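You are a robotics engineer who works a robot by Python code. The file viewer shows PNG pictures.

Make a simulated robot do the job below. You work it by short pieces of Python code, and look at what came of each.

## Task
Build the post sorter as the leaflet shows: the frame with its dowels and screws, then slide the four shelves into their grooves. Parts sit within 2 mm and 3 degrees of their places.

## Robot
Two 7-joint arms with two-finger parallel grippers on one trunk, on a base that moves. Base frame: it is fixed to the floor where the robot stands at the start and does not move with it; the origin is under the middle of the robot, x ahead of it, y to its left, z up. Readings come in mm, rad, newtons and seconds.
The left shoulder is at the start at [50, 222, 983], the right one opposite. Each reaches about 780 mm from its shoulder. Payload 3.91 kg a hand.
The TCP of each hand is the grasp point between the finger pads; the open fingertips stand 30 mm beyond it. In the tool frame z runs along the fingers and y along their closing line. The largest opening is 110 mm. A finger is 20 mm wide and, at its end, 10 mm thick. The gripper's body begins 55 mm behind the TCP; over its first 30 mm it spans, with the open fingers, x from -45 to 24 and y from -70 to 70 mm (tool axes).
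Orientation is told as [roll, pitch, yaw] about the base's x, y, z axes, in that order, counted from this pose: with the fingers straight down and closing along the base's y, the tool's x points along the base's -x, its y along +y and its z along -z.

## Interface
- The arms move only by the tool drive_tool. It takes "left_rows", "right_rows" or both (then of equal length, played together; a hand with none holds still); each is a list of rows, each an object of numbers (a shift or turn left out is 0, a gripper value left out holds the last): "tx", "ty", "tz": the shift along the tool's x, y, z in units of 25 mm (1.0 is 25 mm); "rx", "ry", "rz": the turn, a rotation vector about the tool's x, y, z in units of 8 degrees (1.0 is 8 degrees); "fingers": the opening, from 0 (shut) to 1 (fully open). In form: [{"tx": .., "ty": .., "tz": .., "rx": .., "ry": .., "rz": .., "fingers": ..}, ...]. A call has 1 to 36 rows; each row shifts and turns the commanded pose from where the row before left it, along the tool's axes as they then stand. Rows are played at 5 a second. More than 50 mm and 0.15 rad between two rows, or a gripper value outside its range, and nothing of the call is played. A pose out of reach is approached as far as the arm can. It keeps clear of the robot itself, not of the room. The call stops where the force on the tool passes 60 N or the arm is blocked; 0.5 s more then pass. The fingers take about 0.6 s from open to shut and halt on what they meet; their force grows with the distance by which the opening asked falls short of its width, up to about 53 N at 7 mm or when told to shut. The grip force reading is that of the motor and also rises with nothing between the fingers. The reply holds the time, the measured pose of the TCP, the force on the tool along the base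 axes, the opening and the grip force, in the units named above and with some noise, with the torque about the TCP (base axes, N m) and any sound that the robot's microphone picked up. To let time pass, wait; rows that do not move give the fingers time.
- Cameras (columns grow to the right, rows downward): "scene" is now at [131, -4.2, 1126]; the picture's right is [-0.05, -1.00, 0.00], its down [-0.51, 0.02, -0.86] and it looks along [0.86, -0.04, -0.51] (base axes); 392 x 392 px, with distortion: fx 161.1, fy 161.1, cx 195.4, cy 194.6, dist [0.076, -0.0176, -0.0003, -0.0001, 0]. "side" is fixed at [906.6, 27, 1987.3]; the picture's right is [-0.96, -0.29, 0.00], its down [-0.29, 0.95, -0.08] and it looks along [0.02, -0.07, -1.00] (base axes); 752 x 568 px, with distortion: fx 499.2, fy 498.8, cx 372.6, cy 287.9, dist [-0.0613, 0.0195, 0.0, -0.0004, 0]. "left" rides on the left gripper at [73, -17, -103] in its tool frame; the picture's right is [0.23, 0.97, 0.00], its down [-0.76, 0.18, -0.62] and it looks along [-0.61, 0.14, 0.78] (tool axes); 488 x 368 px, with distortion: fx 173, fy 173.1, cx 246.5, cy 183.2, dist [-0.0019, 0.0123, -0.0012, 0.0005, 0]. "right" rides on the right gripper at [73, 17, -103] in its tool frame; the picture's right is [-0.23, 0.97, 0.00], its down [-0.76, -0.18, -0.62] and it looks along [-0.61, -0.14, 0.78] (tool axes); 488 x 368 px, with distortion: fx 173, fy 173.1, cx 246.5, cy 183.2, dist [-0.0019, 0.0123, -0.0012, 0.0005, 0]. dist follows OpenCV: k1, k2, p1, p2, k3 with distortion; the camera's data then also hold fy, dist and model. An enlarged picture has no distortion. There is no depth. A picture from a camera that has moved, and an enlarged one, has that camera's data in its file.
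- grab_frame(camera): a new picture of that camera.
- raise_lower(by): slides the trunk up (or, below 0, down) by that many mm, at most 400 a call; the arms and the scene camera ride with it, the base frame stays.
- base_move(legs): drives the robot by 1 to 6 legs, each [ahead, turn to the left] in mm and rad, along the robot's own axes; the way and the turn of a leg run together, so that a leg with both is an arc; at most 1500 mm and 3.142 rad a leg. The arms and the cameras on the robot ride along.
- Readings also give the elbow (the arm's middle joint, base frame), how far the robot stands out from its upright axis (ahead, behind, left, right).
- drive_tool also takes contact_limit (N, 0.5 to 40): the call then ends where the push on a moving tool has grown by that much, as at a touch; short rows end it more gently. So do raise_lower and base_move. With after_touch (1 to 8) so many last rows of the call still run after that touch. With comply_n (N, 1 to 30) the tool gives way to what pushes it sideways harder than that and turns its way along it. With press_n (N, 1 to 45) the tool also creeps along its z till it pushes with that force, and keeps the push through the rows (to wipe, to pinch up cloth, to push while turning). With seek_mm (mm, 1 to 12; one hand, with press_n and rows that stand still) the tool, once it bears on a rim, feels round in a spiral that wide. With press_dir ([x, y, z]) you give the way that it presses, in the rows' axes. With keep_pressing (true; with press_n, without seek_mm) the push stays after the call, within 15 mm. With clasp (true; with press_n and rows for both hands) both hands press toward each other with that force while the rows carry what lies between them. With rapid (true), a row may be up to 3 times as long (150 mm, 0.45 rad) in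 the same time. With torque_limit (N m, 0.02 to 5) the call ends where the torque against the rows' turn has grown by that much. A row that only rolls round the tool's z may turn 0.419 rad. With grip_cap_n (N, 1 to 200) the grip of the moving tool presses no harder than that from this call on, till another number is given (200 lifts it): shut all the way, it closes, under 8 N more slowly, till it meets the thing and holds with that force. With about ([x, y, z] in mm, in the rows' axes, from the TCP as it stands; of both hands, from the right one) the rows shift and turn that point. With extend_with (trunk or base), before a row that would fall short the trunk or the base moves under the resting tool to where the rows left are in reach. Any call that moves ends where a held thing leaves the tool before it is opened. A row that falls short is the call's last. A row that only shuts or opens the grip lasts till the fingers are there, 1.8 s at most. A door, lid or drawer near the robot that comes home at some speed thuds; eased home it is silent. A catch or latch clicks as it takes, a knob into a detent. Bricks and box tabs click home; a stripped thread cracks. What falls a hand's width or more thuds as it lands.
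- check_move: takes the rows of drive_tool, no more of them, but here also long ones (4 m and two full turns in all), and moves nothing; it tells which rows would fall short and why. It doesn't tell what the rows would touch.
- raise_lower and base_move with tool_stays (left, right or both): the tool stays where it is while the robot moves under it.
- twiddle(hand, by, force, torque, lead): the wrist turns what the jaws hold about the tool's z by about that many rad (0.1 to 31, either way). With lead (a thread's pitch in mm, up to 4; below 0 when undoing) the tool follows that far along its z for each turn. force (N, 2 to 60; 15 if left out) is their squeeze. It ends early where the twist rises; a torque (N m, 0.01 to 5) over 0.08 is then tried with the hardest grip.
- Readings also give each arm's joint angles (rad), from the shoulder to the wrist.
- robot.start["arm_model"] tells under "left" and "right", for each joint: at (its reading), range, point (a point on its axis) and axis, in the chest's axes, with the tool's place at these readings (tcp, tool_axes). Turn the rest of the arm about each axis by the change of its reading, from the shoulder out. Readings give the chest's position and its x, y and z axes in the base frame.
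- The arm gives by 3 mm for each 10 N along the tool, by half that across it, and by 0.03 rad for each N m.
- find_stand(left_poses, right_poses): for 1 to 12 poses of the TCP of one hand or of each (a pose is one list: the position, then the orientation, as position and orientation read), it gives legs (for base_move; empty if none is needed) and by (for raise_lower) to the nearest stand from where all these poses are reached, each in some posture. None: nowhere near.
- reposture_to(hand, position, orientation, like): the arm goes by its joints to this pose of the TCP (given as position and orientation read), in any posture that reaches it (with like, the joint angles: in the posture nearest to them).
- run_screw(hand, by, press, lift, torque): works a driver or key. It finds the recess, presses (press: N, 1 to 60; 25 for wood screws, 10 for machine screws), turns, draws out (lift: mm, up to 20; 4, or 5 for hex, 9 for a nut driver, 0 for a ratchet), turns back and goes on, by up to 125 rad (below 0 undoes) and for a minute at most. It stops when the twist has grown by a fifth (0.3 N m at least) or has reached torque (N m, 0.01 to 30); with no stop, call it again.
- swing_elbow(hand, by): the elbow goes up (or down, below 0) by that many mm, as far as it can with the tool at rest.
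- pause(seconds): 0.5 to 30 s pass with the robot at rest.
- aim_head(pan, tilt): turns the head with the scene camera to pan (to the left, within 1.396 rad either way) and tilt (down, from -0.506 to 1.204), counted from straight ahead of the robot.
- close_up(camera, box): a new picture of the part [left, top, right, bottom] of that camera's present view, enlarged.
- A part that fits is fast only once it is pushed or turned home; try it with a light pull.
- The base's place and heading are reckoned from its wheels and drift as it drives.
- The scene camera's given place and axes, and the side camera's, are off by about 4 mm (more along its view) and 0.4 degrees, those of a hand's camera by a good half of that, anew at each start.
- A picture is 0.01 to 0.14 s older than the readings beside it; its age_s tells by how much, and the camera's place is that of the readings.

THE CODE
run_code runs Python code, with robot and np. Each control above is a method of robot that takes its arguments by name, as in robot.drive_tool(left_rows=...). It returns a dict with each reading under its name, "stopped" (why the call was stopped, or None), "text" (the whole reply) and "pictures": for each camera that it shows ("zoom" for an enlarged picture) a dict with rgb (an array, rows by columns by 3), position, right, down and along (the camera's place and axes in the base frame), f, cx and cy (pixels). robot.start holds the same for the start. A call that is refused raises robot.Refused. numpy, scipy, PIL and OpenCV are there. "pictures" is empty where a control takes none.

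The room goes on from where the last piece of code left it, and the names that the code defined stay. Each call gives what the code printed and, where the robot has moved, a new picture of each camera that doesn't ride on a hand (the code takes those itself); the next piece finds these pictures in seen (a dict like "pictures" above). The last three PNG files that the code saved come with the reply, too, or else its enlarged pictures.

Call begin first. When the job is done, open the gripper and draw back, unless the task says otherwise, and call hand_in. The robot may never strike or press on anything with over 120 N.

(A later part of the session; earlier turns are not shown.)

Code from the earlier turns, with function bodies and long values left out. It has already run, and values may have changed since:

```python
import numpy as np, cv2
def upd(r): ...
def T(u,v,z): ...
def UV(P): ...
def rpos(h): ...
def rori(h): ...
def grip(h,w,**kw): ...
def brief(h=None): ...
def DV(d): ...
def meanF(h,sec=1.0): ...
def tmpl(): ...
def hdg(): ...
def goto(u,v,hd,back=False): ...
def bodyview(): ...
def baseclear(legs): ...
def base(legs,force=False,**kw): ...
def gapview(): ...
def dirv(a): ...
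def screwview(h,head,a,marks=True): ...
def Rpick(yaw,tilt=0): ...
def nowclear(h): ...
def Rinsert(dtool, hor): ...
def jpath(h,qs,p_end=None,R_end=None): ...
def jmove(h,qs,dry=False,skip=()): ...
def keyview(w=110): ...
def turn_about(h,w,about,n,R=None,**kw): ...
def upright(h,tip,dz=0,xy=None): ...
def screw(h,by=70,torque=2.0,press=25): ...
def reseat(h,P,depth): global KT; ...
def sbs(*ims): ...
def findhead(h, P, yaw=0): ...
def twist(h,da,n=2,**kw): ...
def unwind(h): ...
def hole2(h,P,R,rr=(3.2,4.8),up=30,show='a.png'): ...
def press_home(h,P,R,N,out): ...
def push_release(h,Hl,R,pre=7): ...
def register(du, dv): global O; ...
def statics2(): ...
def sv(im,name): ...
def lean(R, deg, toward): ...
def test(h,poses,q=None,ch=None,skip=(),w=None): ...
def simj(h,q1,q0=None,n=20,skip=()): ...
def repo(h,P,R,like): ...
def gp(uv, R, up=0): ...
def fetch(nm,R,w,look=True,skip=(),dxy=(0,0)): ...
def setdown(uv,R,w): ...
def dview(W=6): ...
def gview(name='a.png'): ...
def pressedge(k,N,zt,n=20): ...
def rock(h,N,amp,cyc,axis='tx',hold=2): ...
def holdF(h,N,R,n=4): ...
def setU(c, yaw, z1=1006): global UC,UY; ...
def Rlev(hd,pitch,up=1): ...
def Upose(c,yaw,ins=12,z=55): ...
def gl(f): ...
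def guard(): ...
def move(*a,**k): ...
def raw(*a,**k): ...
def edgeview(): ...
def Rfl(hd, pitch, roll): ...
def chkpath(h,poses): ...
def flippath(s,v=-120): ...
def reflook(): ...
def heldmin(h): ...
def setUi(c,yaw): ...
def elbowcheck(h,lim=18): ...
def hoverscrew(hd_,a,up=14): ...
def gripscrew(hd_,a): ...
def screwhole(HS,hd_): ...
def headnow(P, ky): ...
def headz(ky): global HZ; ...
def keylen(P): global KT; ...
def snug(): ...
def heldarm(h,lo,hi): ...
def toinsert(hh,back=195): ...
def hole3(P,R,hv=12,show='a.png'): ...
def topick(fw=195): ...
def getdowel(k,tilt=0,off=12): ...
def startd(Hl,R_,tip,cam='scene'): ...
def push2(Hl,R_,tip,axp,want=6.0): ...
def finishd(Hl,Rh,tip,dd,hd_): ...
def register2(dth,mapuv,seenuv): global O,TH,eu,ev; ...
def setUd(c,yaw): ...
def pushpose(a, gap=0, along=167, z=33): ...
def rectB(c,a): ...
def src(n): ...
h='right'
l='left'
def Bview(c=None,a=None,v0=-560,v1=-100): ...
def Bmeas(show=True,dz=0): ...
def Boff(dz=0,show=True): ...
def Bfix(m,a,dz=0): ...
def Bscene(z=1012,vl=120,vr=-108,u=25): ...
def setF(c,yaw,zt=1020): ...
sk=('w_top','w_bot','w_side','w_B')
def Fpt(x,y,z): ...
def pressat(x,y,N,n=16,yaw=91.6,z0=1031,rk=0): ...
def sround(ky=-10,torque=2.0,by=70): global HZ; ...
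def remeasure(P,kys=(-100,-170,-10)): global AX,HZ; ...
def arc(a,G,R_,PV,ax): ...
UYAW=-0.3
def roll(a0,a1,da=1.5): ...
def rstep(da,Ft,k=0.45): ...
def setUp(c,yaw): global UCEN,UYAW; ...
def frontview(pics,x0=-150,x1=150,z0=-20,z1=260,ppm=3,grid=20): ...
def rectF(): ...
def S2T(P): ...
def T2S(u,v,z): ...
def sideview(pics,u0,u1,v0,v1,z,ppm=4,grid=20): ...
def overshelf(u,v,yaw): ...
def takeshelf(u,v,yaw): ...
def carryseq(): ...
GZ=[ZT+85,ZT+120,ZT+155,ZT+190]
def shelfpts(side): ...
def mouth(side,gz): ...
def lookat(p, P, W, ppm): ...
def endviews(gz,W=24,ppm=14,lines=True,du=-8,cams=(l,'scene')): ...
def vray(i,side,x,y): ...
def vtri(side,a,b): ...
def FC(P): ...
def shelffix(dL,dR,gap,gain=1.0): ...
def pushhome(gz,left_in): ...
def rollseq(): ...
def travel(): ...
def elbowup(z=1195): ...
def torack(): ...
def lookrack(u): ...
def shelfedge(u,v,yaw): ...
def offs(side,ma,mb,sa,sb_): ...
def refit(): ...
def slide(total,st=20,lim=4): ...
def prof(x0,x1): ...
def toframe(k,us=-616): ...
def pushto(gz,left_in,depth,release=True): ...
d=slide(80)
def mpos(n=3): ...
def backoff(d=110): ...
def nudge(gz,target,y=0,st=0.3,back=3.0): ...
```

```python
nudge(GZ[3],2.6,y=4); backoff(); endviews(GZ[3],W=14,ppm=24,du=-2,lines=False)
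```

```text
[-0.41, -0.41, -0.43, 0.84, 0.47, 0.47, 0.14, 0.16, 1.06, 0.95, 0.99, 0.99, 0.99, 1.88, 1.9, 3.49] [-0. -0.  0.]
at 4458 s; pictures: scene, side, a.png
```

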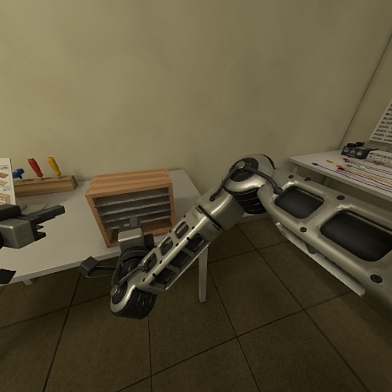

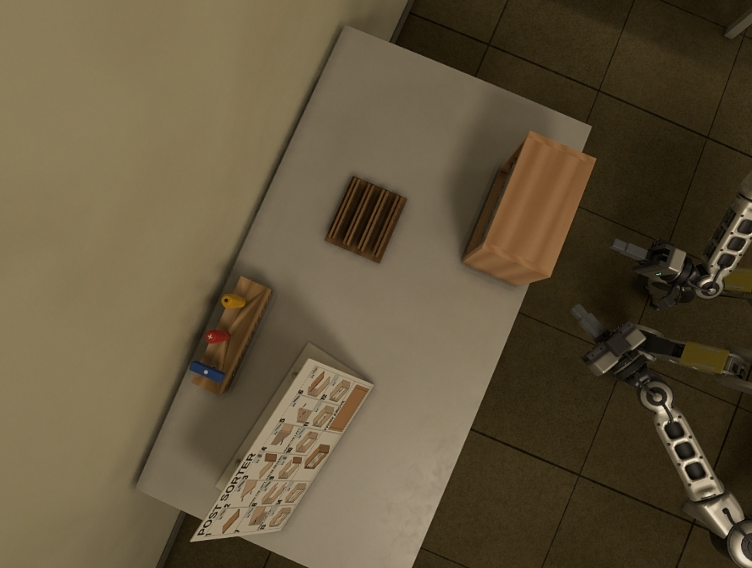

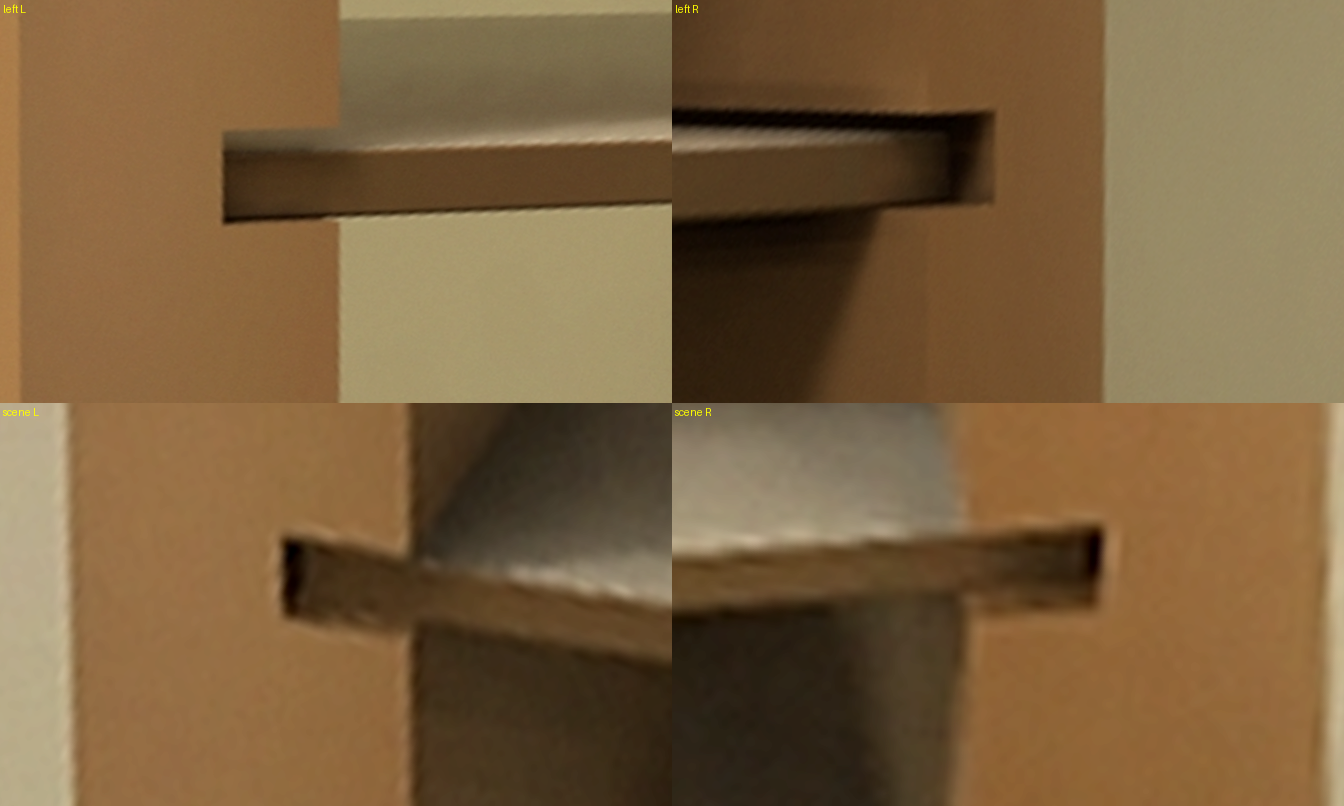

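```python
def adjust(k,delta,tol=0.22,dz=0.3):
    ax=dirv(UYAW); R_=Rfl(UYAW,0,-90); P=Fpt(-75-30,0,GZ[k]+dz)
    move(h,P-ax*40,R_,skip=sk,step=10); grip(h,14,grip_cap_n=200); move(h,P-ax*8,R_,skip=sk,step=5)
    r=move(h,P+ax*14,R_,skip=sk,step=2.5,contact_limit=2.5); assert not r['stopped'],r['stopped']
    print('before',meanF(h,0.5).round(1),'z',rpos(h)[2].round(1)); pb=rpos(h); grip(h,7); grip(h,0,grip_cap_n=8); F=meanF(h,0.5); p0=rpos(h); print('gripped',F.round(1),'shift',DV(p0-pb).round(2)); brief(h)
    log=[]
    for i in range(40):
        c=(rpos(h)-p0)@ax; log.append(round(float(c),2))
        if abs(c-delta)<tol: break
        r=raw(h,ax*0.3*np.sign(delta-c),2); F=meanF(h,0.5)
        if np.abs(F).max()>5: print('force',F.round(1)); break
    print(log,F.round(1)); p1=rpos(h); grip(h,14,grip_cap_n=200); print('after release',round((rpos(h)-p0)@ax,2),meanF(h,0.5).round(1))
    r=move(h,rpos(h)-ax*25,rori(h),skip=sk,step=3,contact_limit=2.5); move(h,rpos(h)-ax*100,R_,skip=sk,step=10); upd(robot.pause(seconds=0.5))
adjust(3,-0.7); endviews(GZ[3],W=14,ppm=24,du=-2,lines=False)
```

```text
before [-0.3  0.4  0.4] z 940.2
gripped [-0.2  0.2 -0.1] shift [ 1.66  0.92 -1.1 ]
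right uvz [  14.5 -240.4  939.1] z-> [1.0, 0.004, 0.004] F [-0.4 -0.3 -0.9] T [ 0.   -0.01 -0.02] w 2.6 g 12.0 q [ 1.57 -0.07 -2.23  1.25  0.02 -1.29 -2.5 ]
[0.0, -0.27, -0.27, -0.27, -0.27, -0.27, -1.92, -1.21, -1.21, -1.19, -0.85] [-0.   0.6  0.6]
after release -0.8 [0.1 0.3 0. ]
at 4483 s; pictures: scene, side, a.png
```

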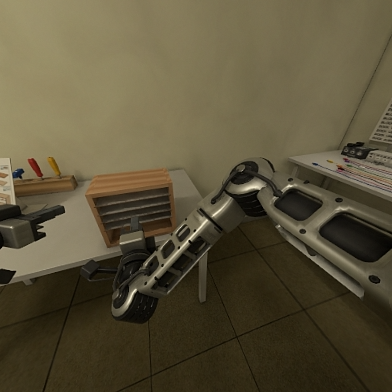

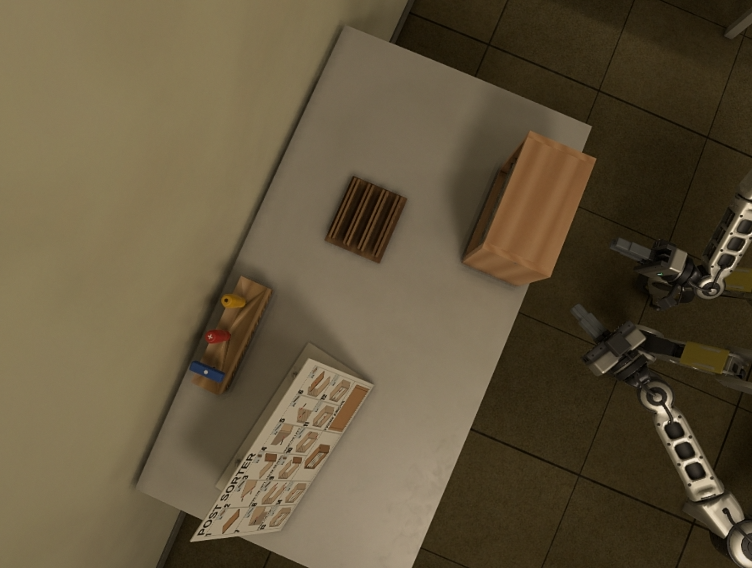

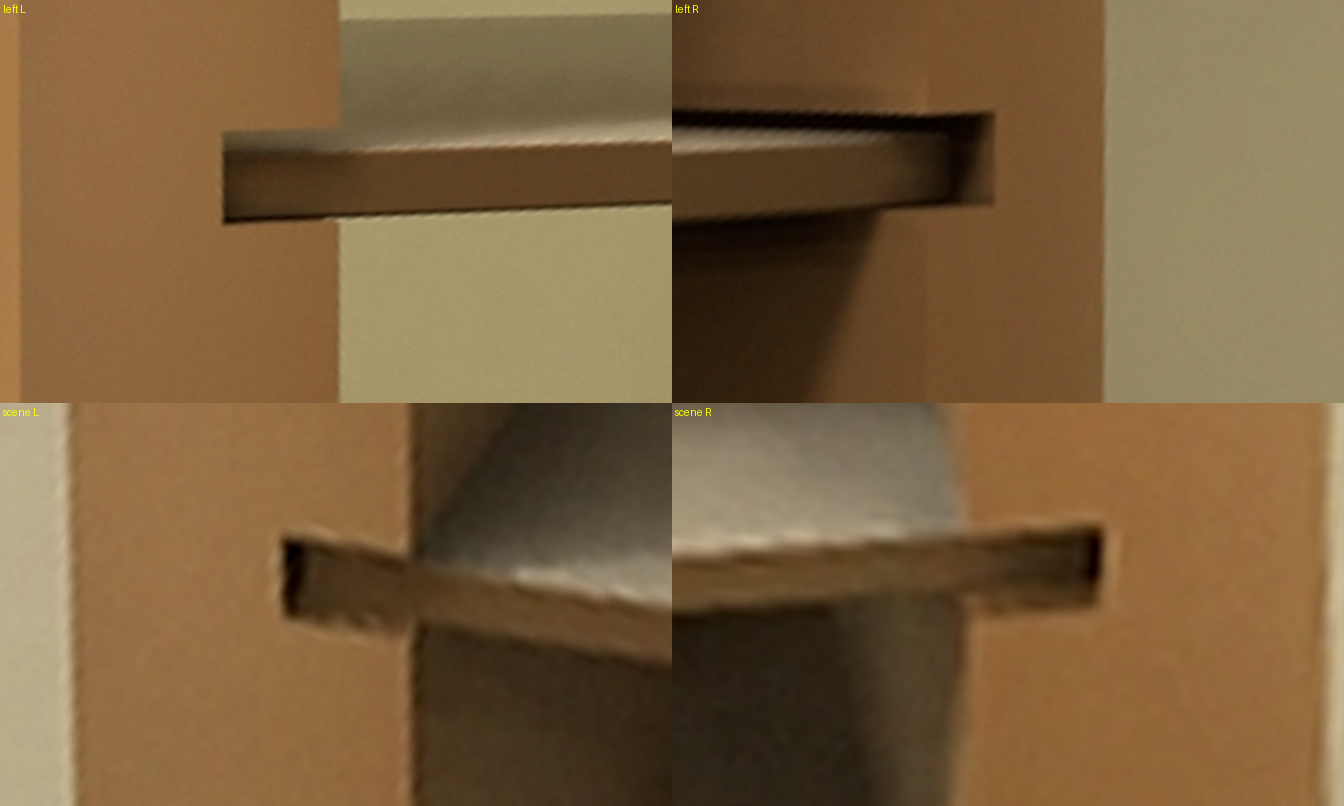

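```python
def pinch(k,dz=0.3):
    ax=dirv(UYAW); R_=Rfl(UYAW,0,-90); P=Fpt(-75-30,0,GZ[k]+dz)
    move(h,P-ax*40,R_,skip=sk,step=10); grip(h,14,grip_cap_n=200); move(h,P-ax*8,R_,skip=sk,step=5)
    r=move(h,P+ax*16,R_,skip=sk,step=2.5,contact_limit=2.5); assert not r['stopped'],r['stopped']
    grip(h,7); print('before',meanF(h,1.0).round(1),UV(rpos(h)).round(1)); pb=rpos(h); grip(h,0,grip_cap_n=8); F=meanF(h,0.5); p0=rpos(h); print('gripped',F.round(1),'shift',DV(p0-pb).round(2)); return p0
def unpinch():
    ax=dirv(UYAW); p=rpos(h); grip(h,14,grip_cap_n=200); print('release shift',DV(rpos(h)-p).round(2),meanF(h,0.5).round(1))
    r=move(h,rpos(h)-ax*25,rori(h),skip=sk,step=3,contact_limit=2.5); move(h,rpos(h)-ax*100,Rfl(UYAW,0,-90),skip=sk,step=10); upd(robot.pause(seconds=0.5))
def ev3(k):
    endviews(GZ[k],W=14,ppm=24,du=-2,lines=False)
p0=pinch(3); ev3(3); import shutil; 
from PIL import Image
Image.open('a.png').save('b.png')
raw(h,-dirv(UYAW)*1.0,4); print(meanF(h,1.0).round(1),DV(rpos(h)-p0).round(2)); ev3(3)
```

```text
before [-0.   0.1  0.1] [  16.8 -241.8  937.7]
gripped [0.  0.5 2. ] shift [-0.02 -1.53  2.  ]
[ 0.4 -0.7  0.5] [-2.01  2.06 -0.5 ]
at 4494 s; pictures: scene, side, b.png, a.png
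```

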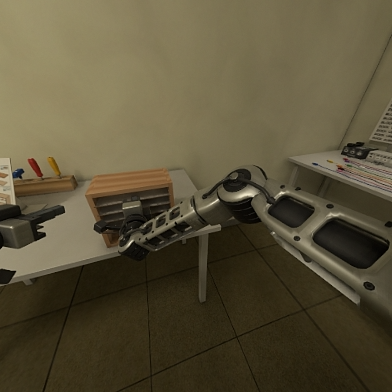

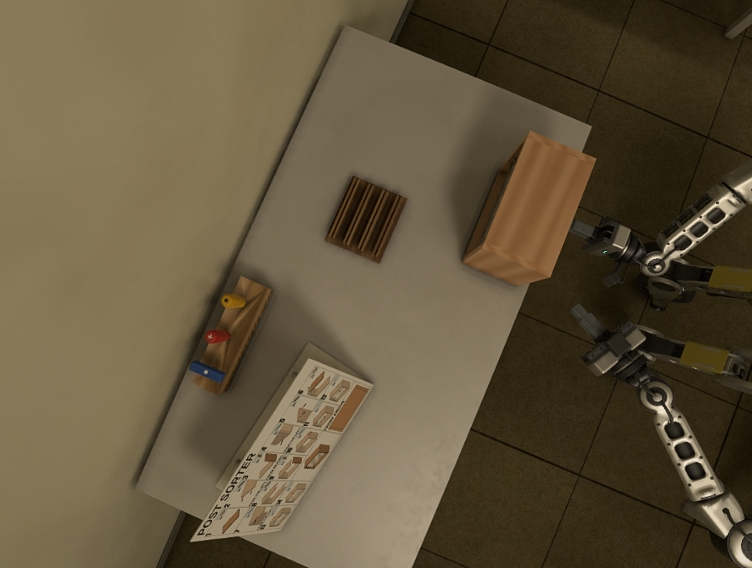

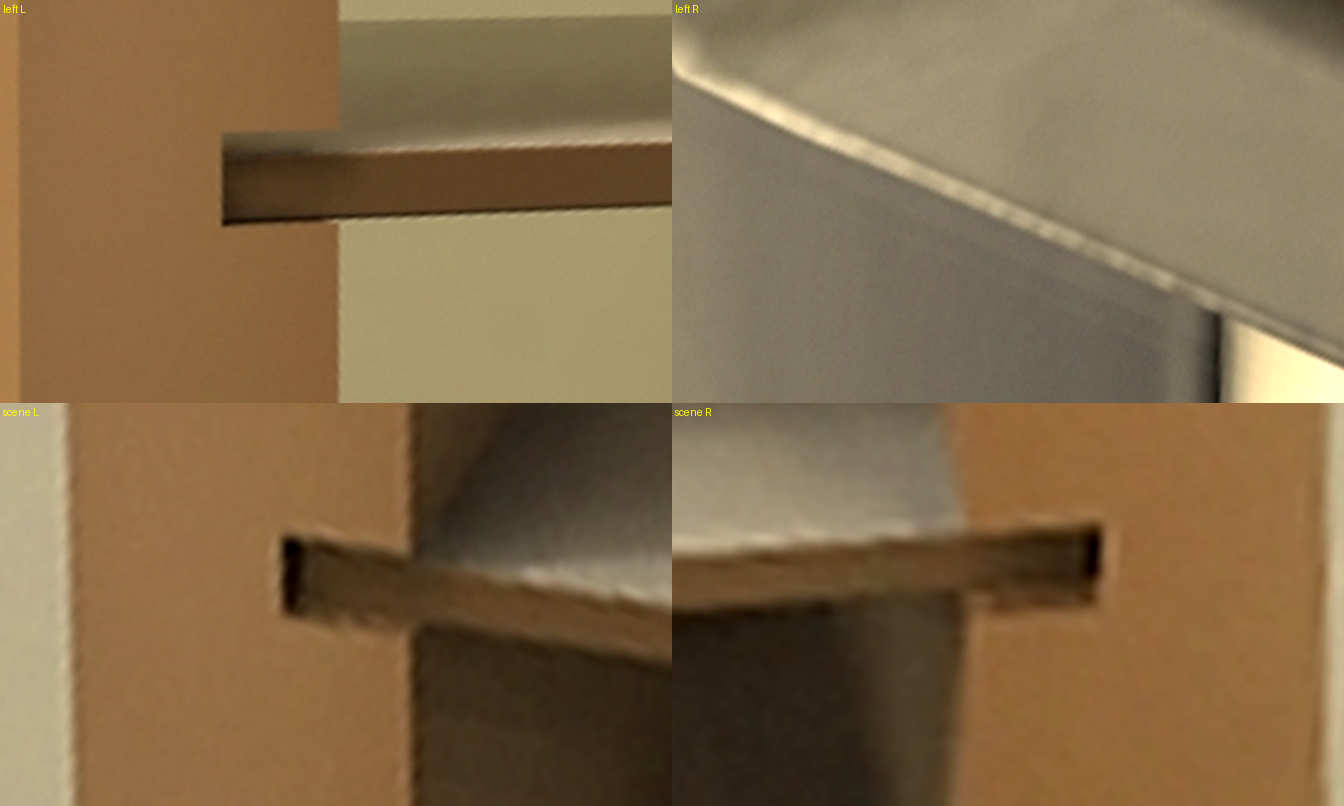

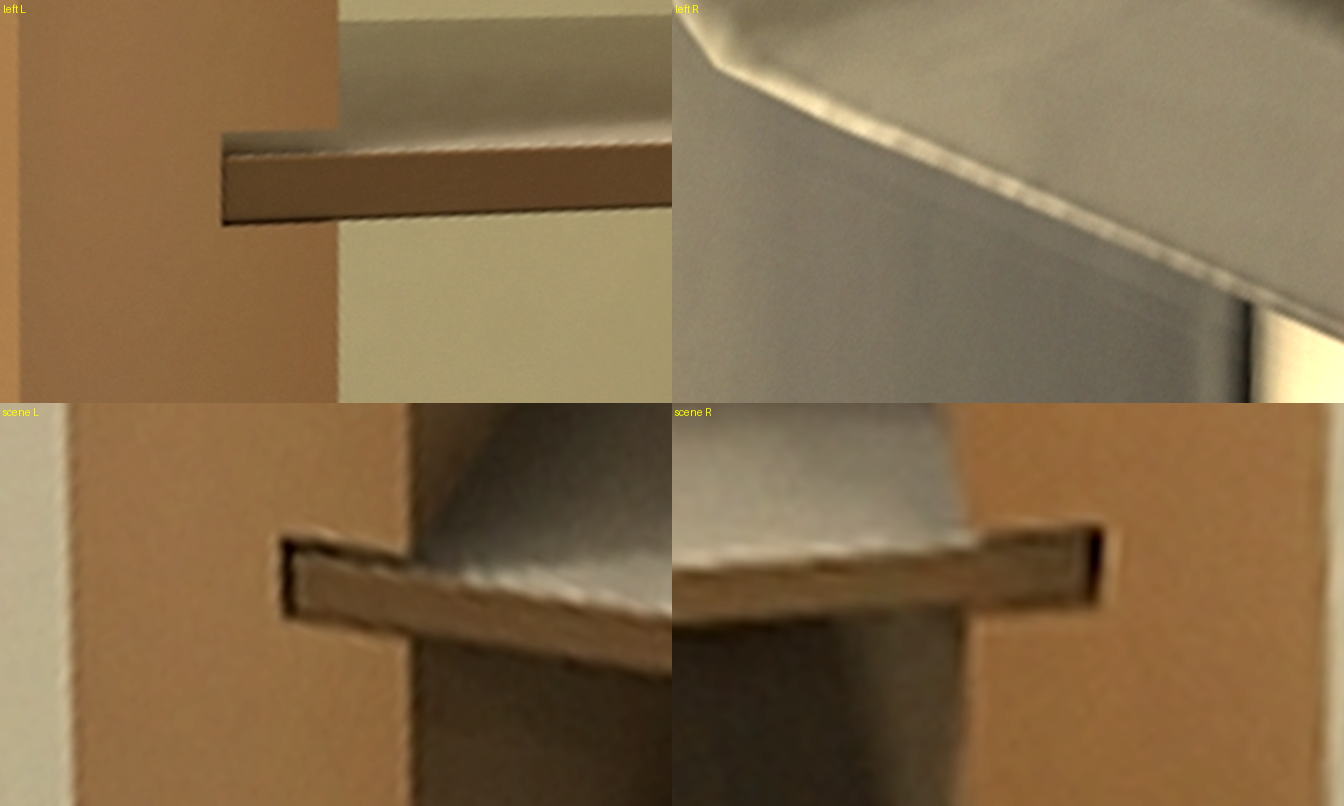

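```python
unpinch(); ev3(3)
```

```text
release shift [-0.12  0.08  0.  ] [-0.1 -0.1  0. ]
at 4500 s; pictures: scene, side, a.png
```

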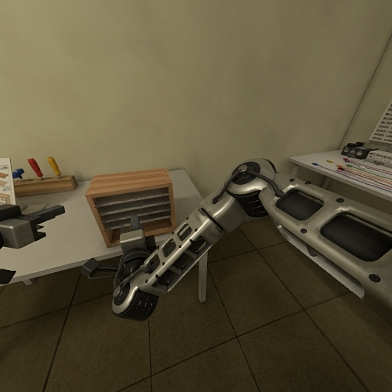

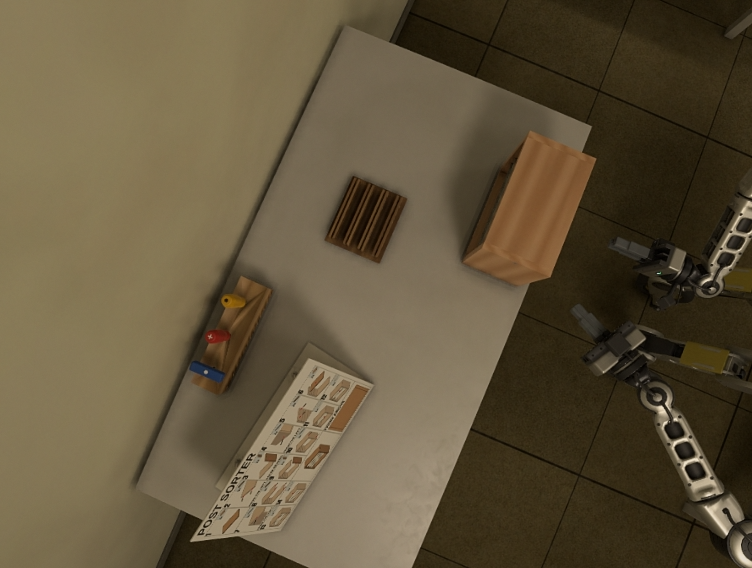

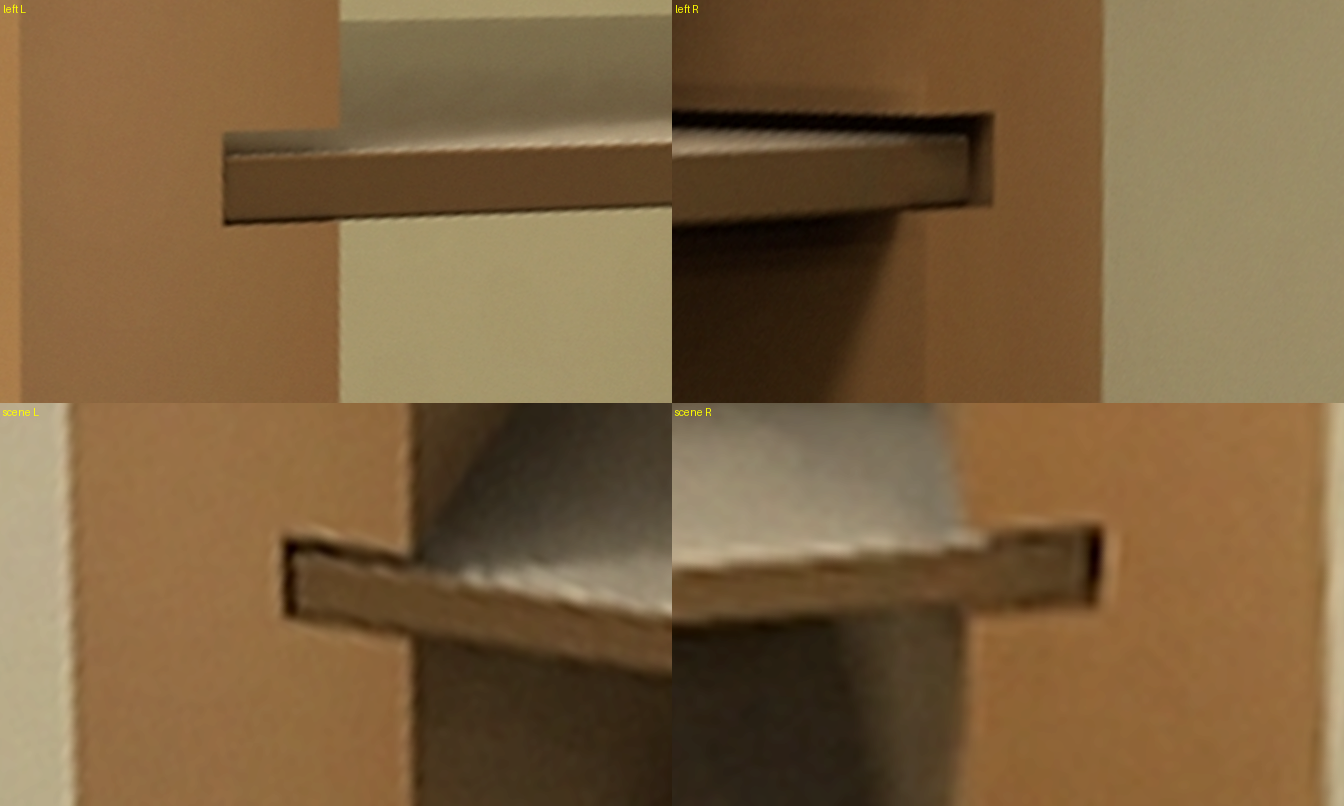

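```python
def leftat(k):
    move(l,T(-60,-55,GZ[k]+62),Rlev(-30,15,-1),step=10); upd(robot.pause(seconds=0.5))
def rightat(k):
    move(h,Fpt(-75-30-112,0,GZ[k]),Rfl(UYAW,0,-90),skip=sk,step=10)
for k,nm in ((2,'c.png'),(1,'b.png'),(0,'d.png')):
    rightat(k); leftat(k); ev3(k); Image.open('a.png').save(nm)
import os; os.remove('a.png')
```

```text
at 4509 s; pictures: scene, side, c.png, b.png, d.png
```

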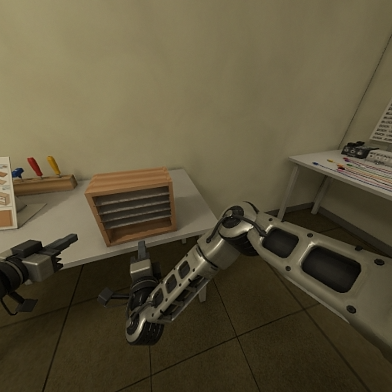

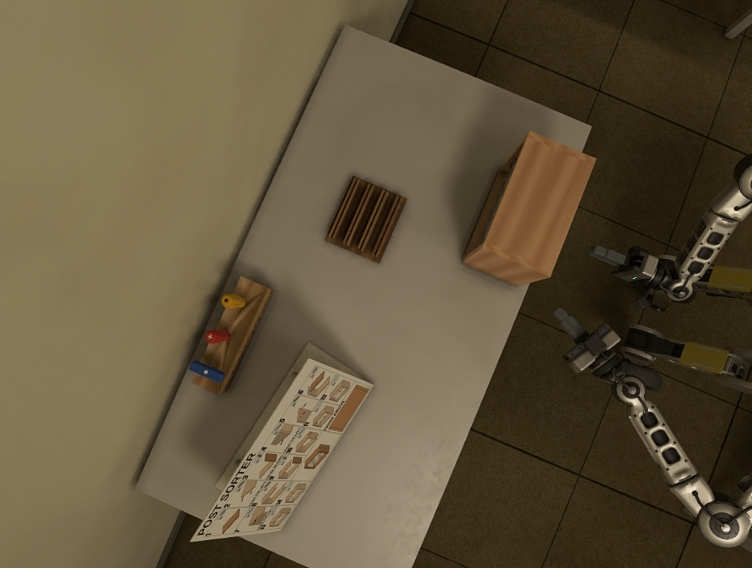

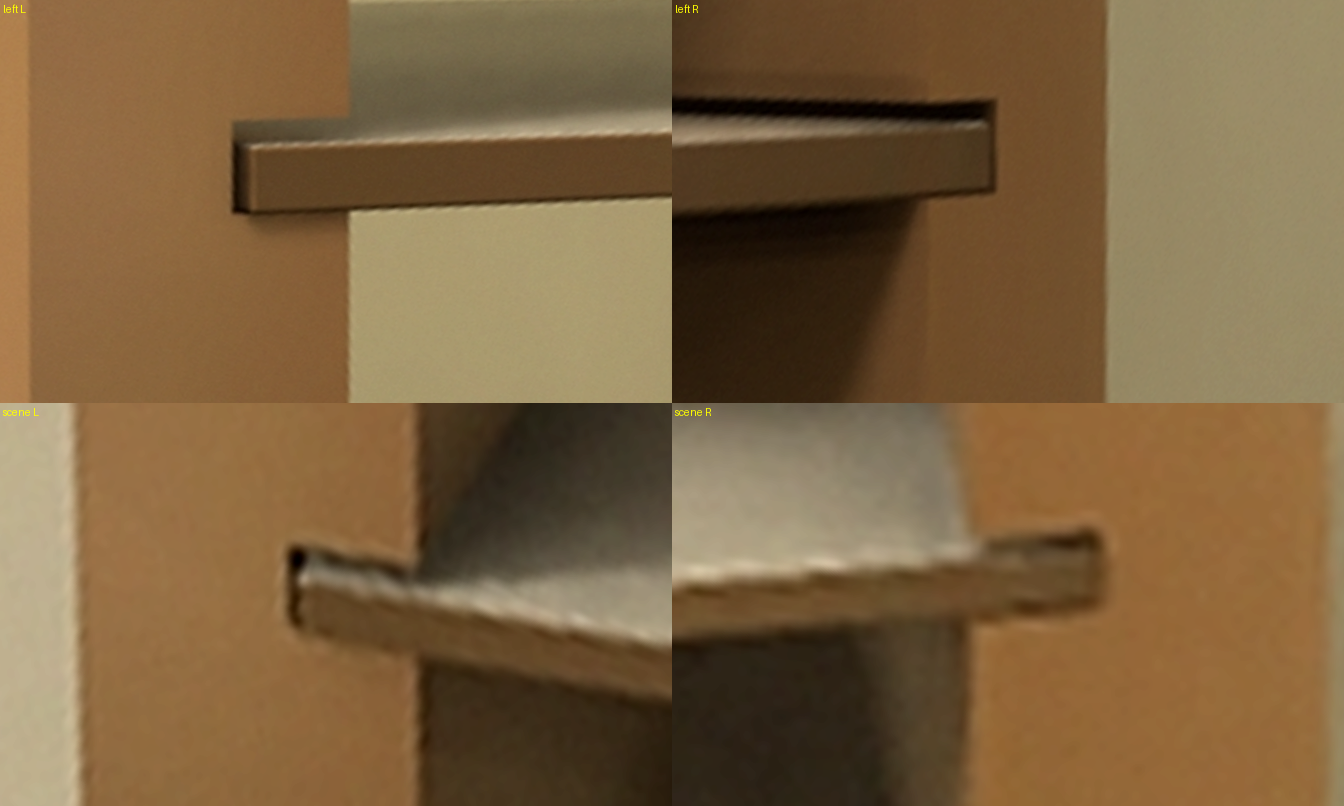

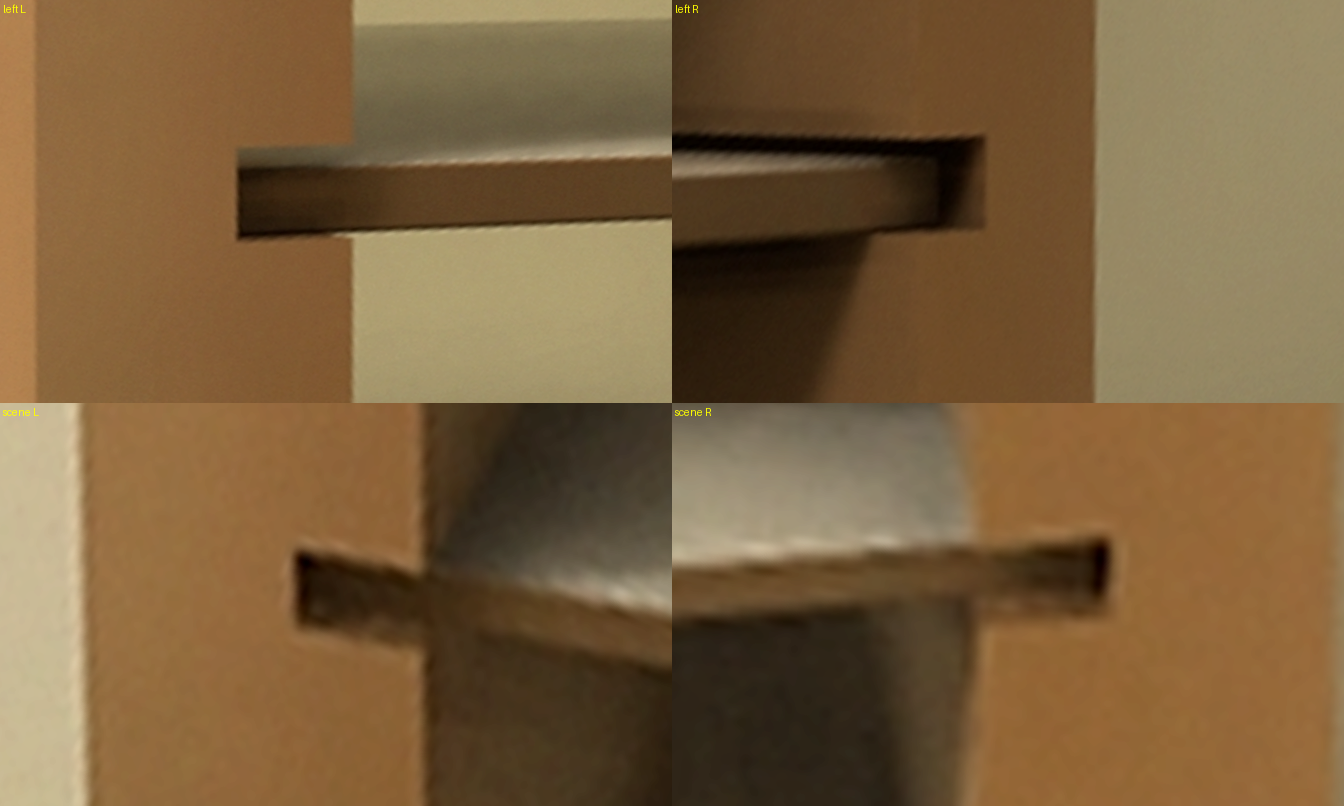

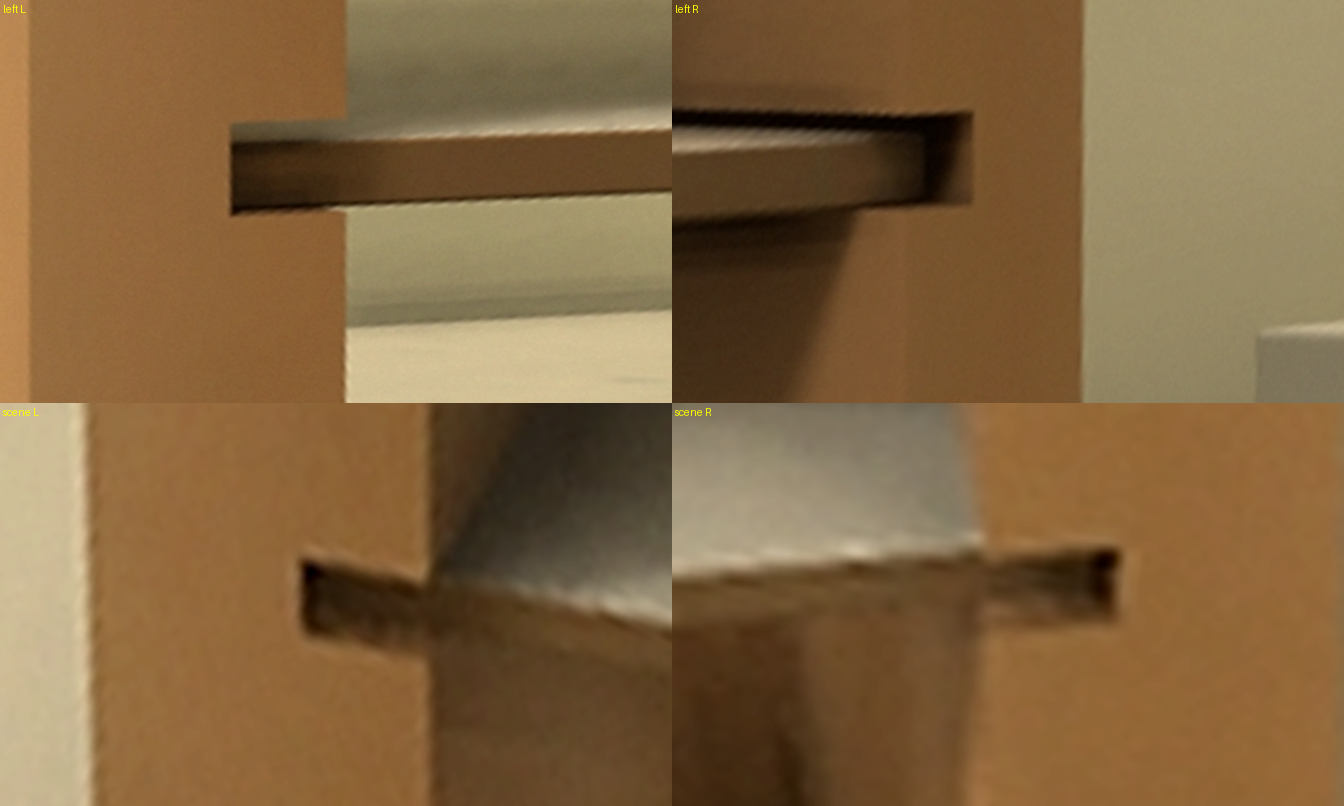

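```python
p0=pinch(0); raw(h,-dirv(UYAW)*1.0,4); print(meanF(h,1.0).round(1),DV(rpos(h)-p0).round(2)); ev3(0)
```

```text
before [-0.2 -0.3  0.1] [  17.6 -241.8  835. ]
gripped [-0.   0.2 -0.2] shift [ 0.   0.  -0.1]
[ 0.4 -0.5 -0.3] [ 0.09 -0.49  0.3 ]
at 4520 s; pictures: scene, side, a.png
```

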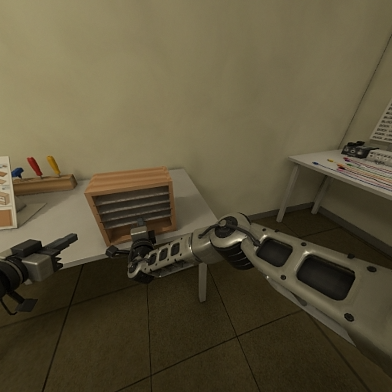

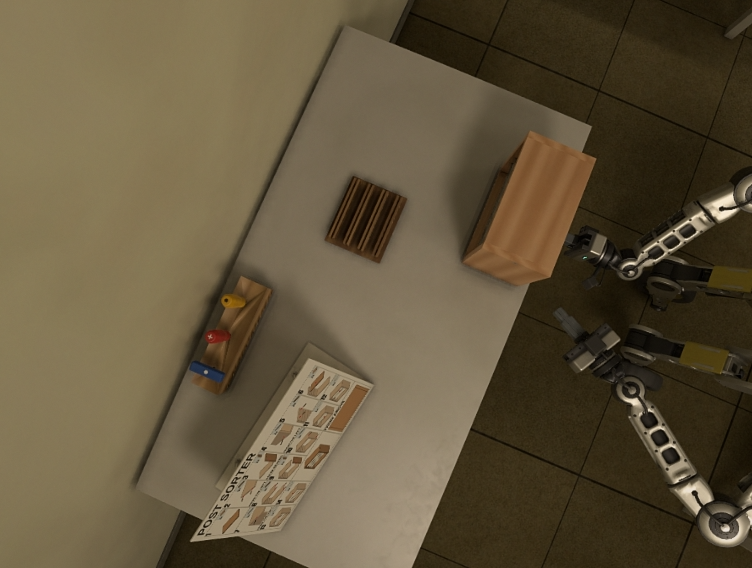

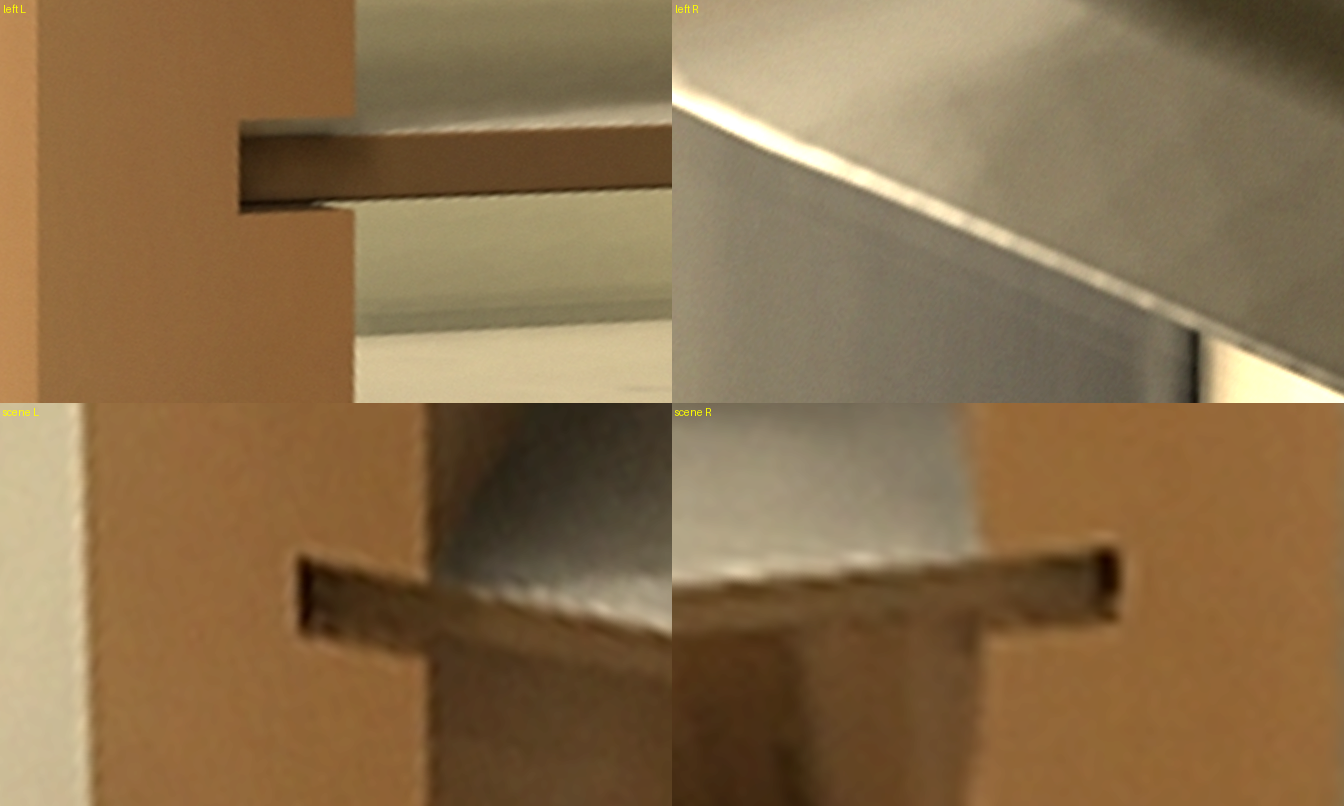

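```python
unpinch(); ev3(0)
```

```text
release shift [-0.02  0.1   0.  ] [ 0.4 -0.2  0.2]
at 4526 s; pictures: scene, side, a.png
```

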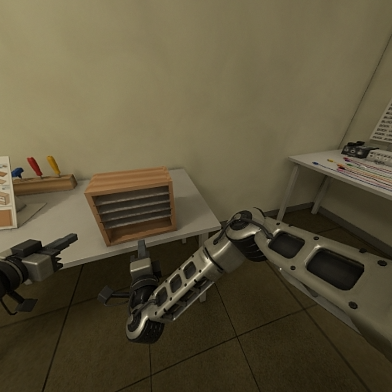

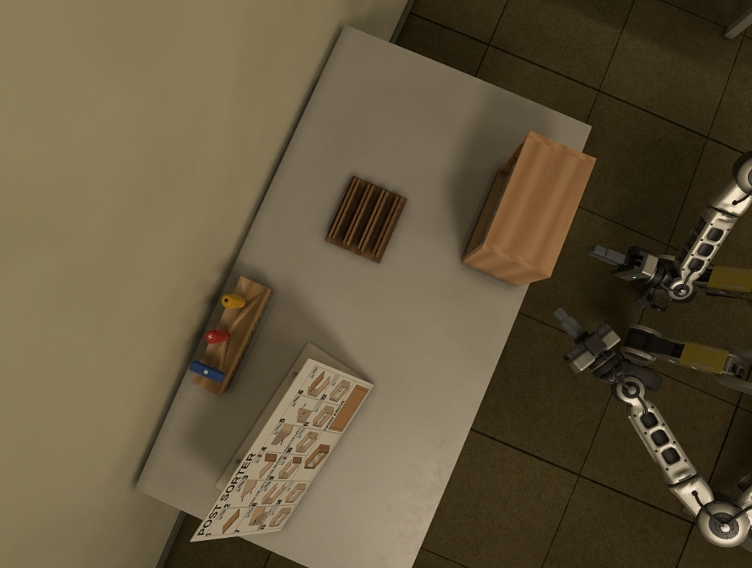

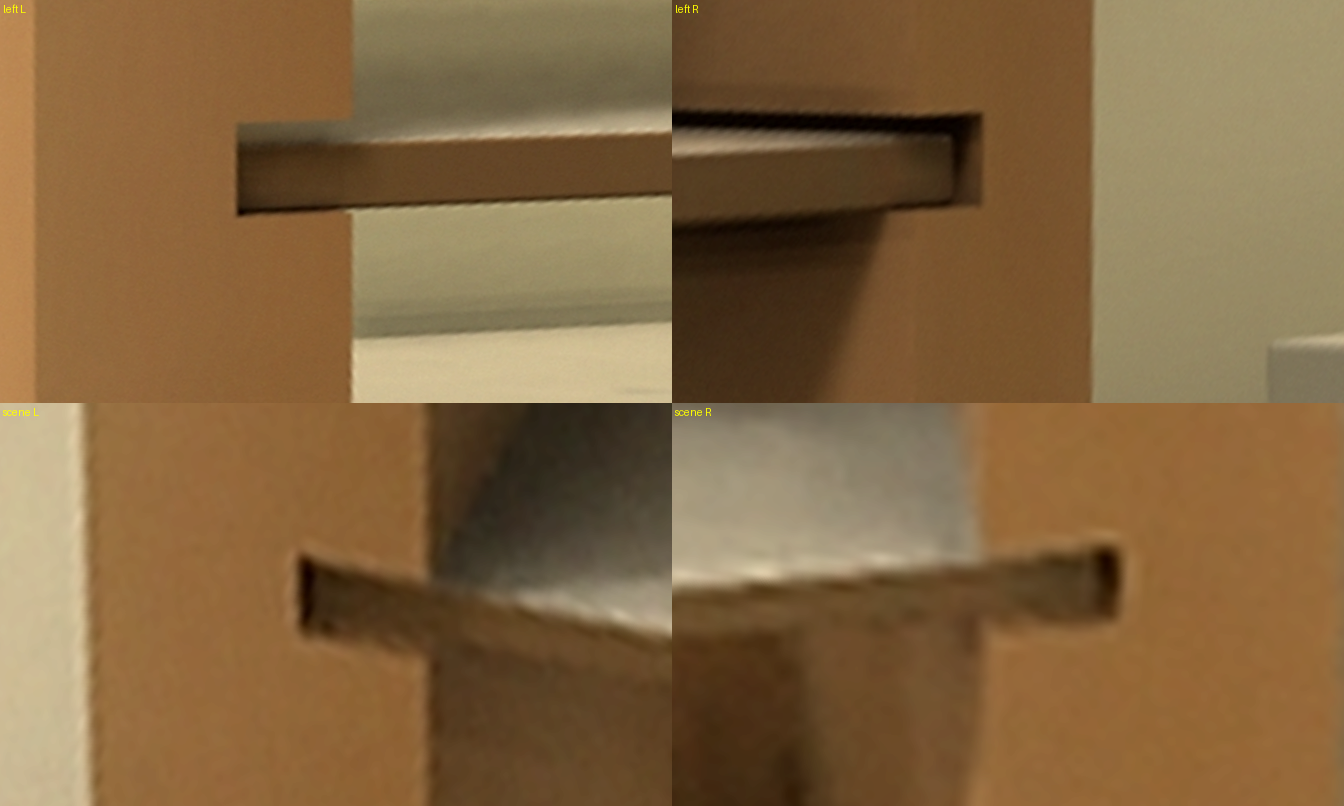

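```python
rightat(1); leftat(1); p0=pinch(1); raw(h,-dirv(UYAW)*1.15,4); print(meanF(h,1.0).round(1),DV(rpos(h)-p0).round(2)); unpinch(); ev3(1)
```

```text
before [-0.1 -0.1  0.1] [  16.6 -243.8  869. ]
gripped [-0.1 -0.4  0.8] shift [-0.12  0.08  0.2 ]
[ 0.6 -0.3  0.2] [-1.86  0.16 -0.2 ]
release shift [-0.14  0.18 -0.1 ] [-0.1 -0.2  0.2]
at 4547 s; pictures: scene, side, a.png
```

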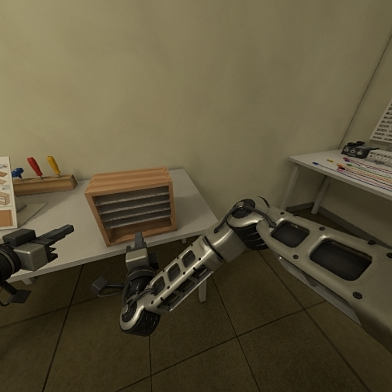

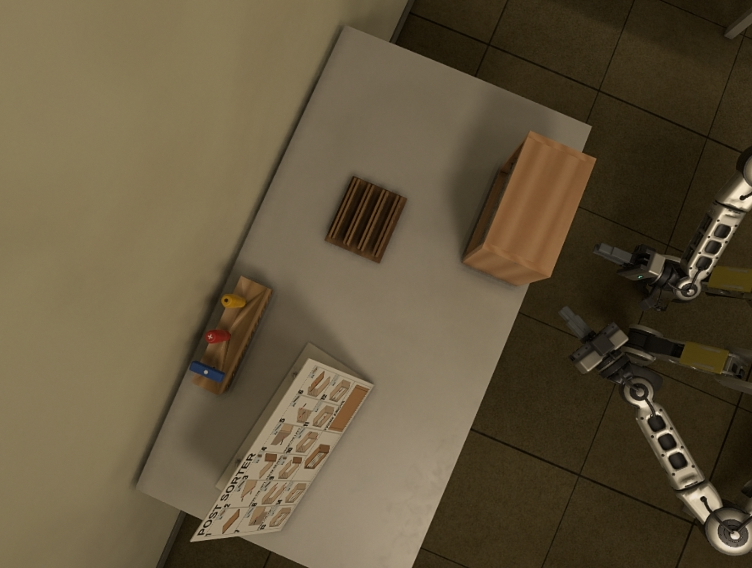

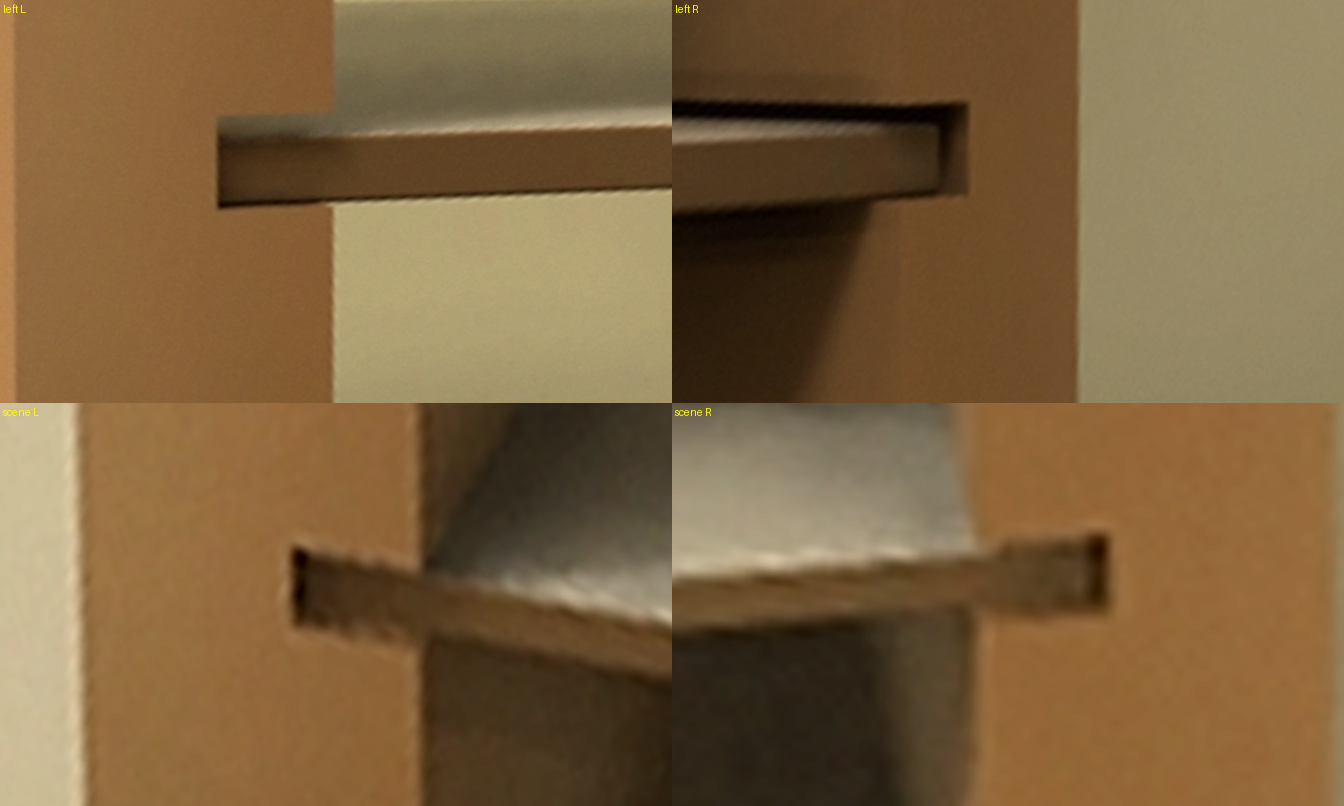

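```python
rightat(2); leftat(2); p0=pinch(2); raw(h,dirv(UYAW)*1.25,4); print(meanF(h,1.0).round(1),DV(rpos(h)-p0).round(2)); unpinch(); ev3(2)
```

```text
before [ 0.2  0.2 -0. ] [  17.6 -241.9  904.3]
gripped [-0.1 -0.2 -0. ] shift [ 0.   0.  -0.1]
[-0.1 -0.4  0. ] [0.71 0.54 0.9 ]
release shift [ 0.62 -0.6   0.2 ] [-0.  -0.1  0. ]
at 4567 s; pictures: scene, side, a.png
```

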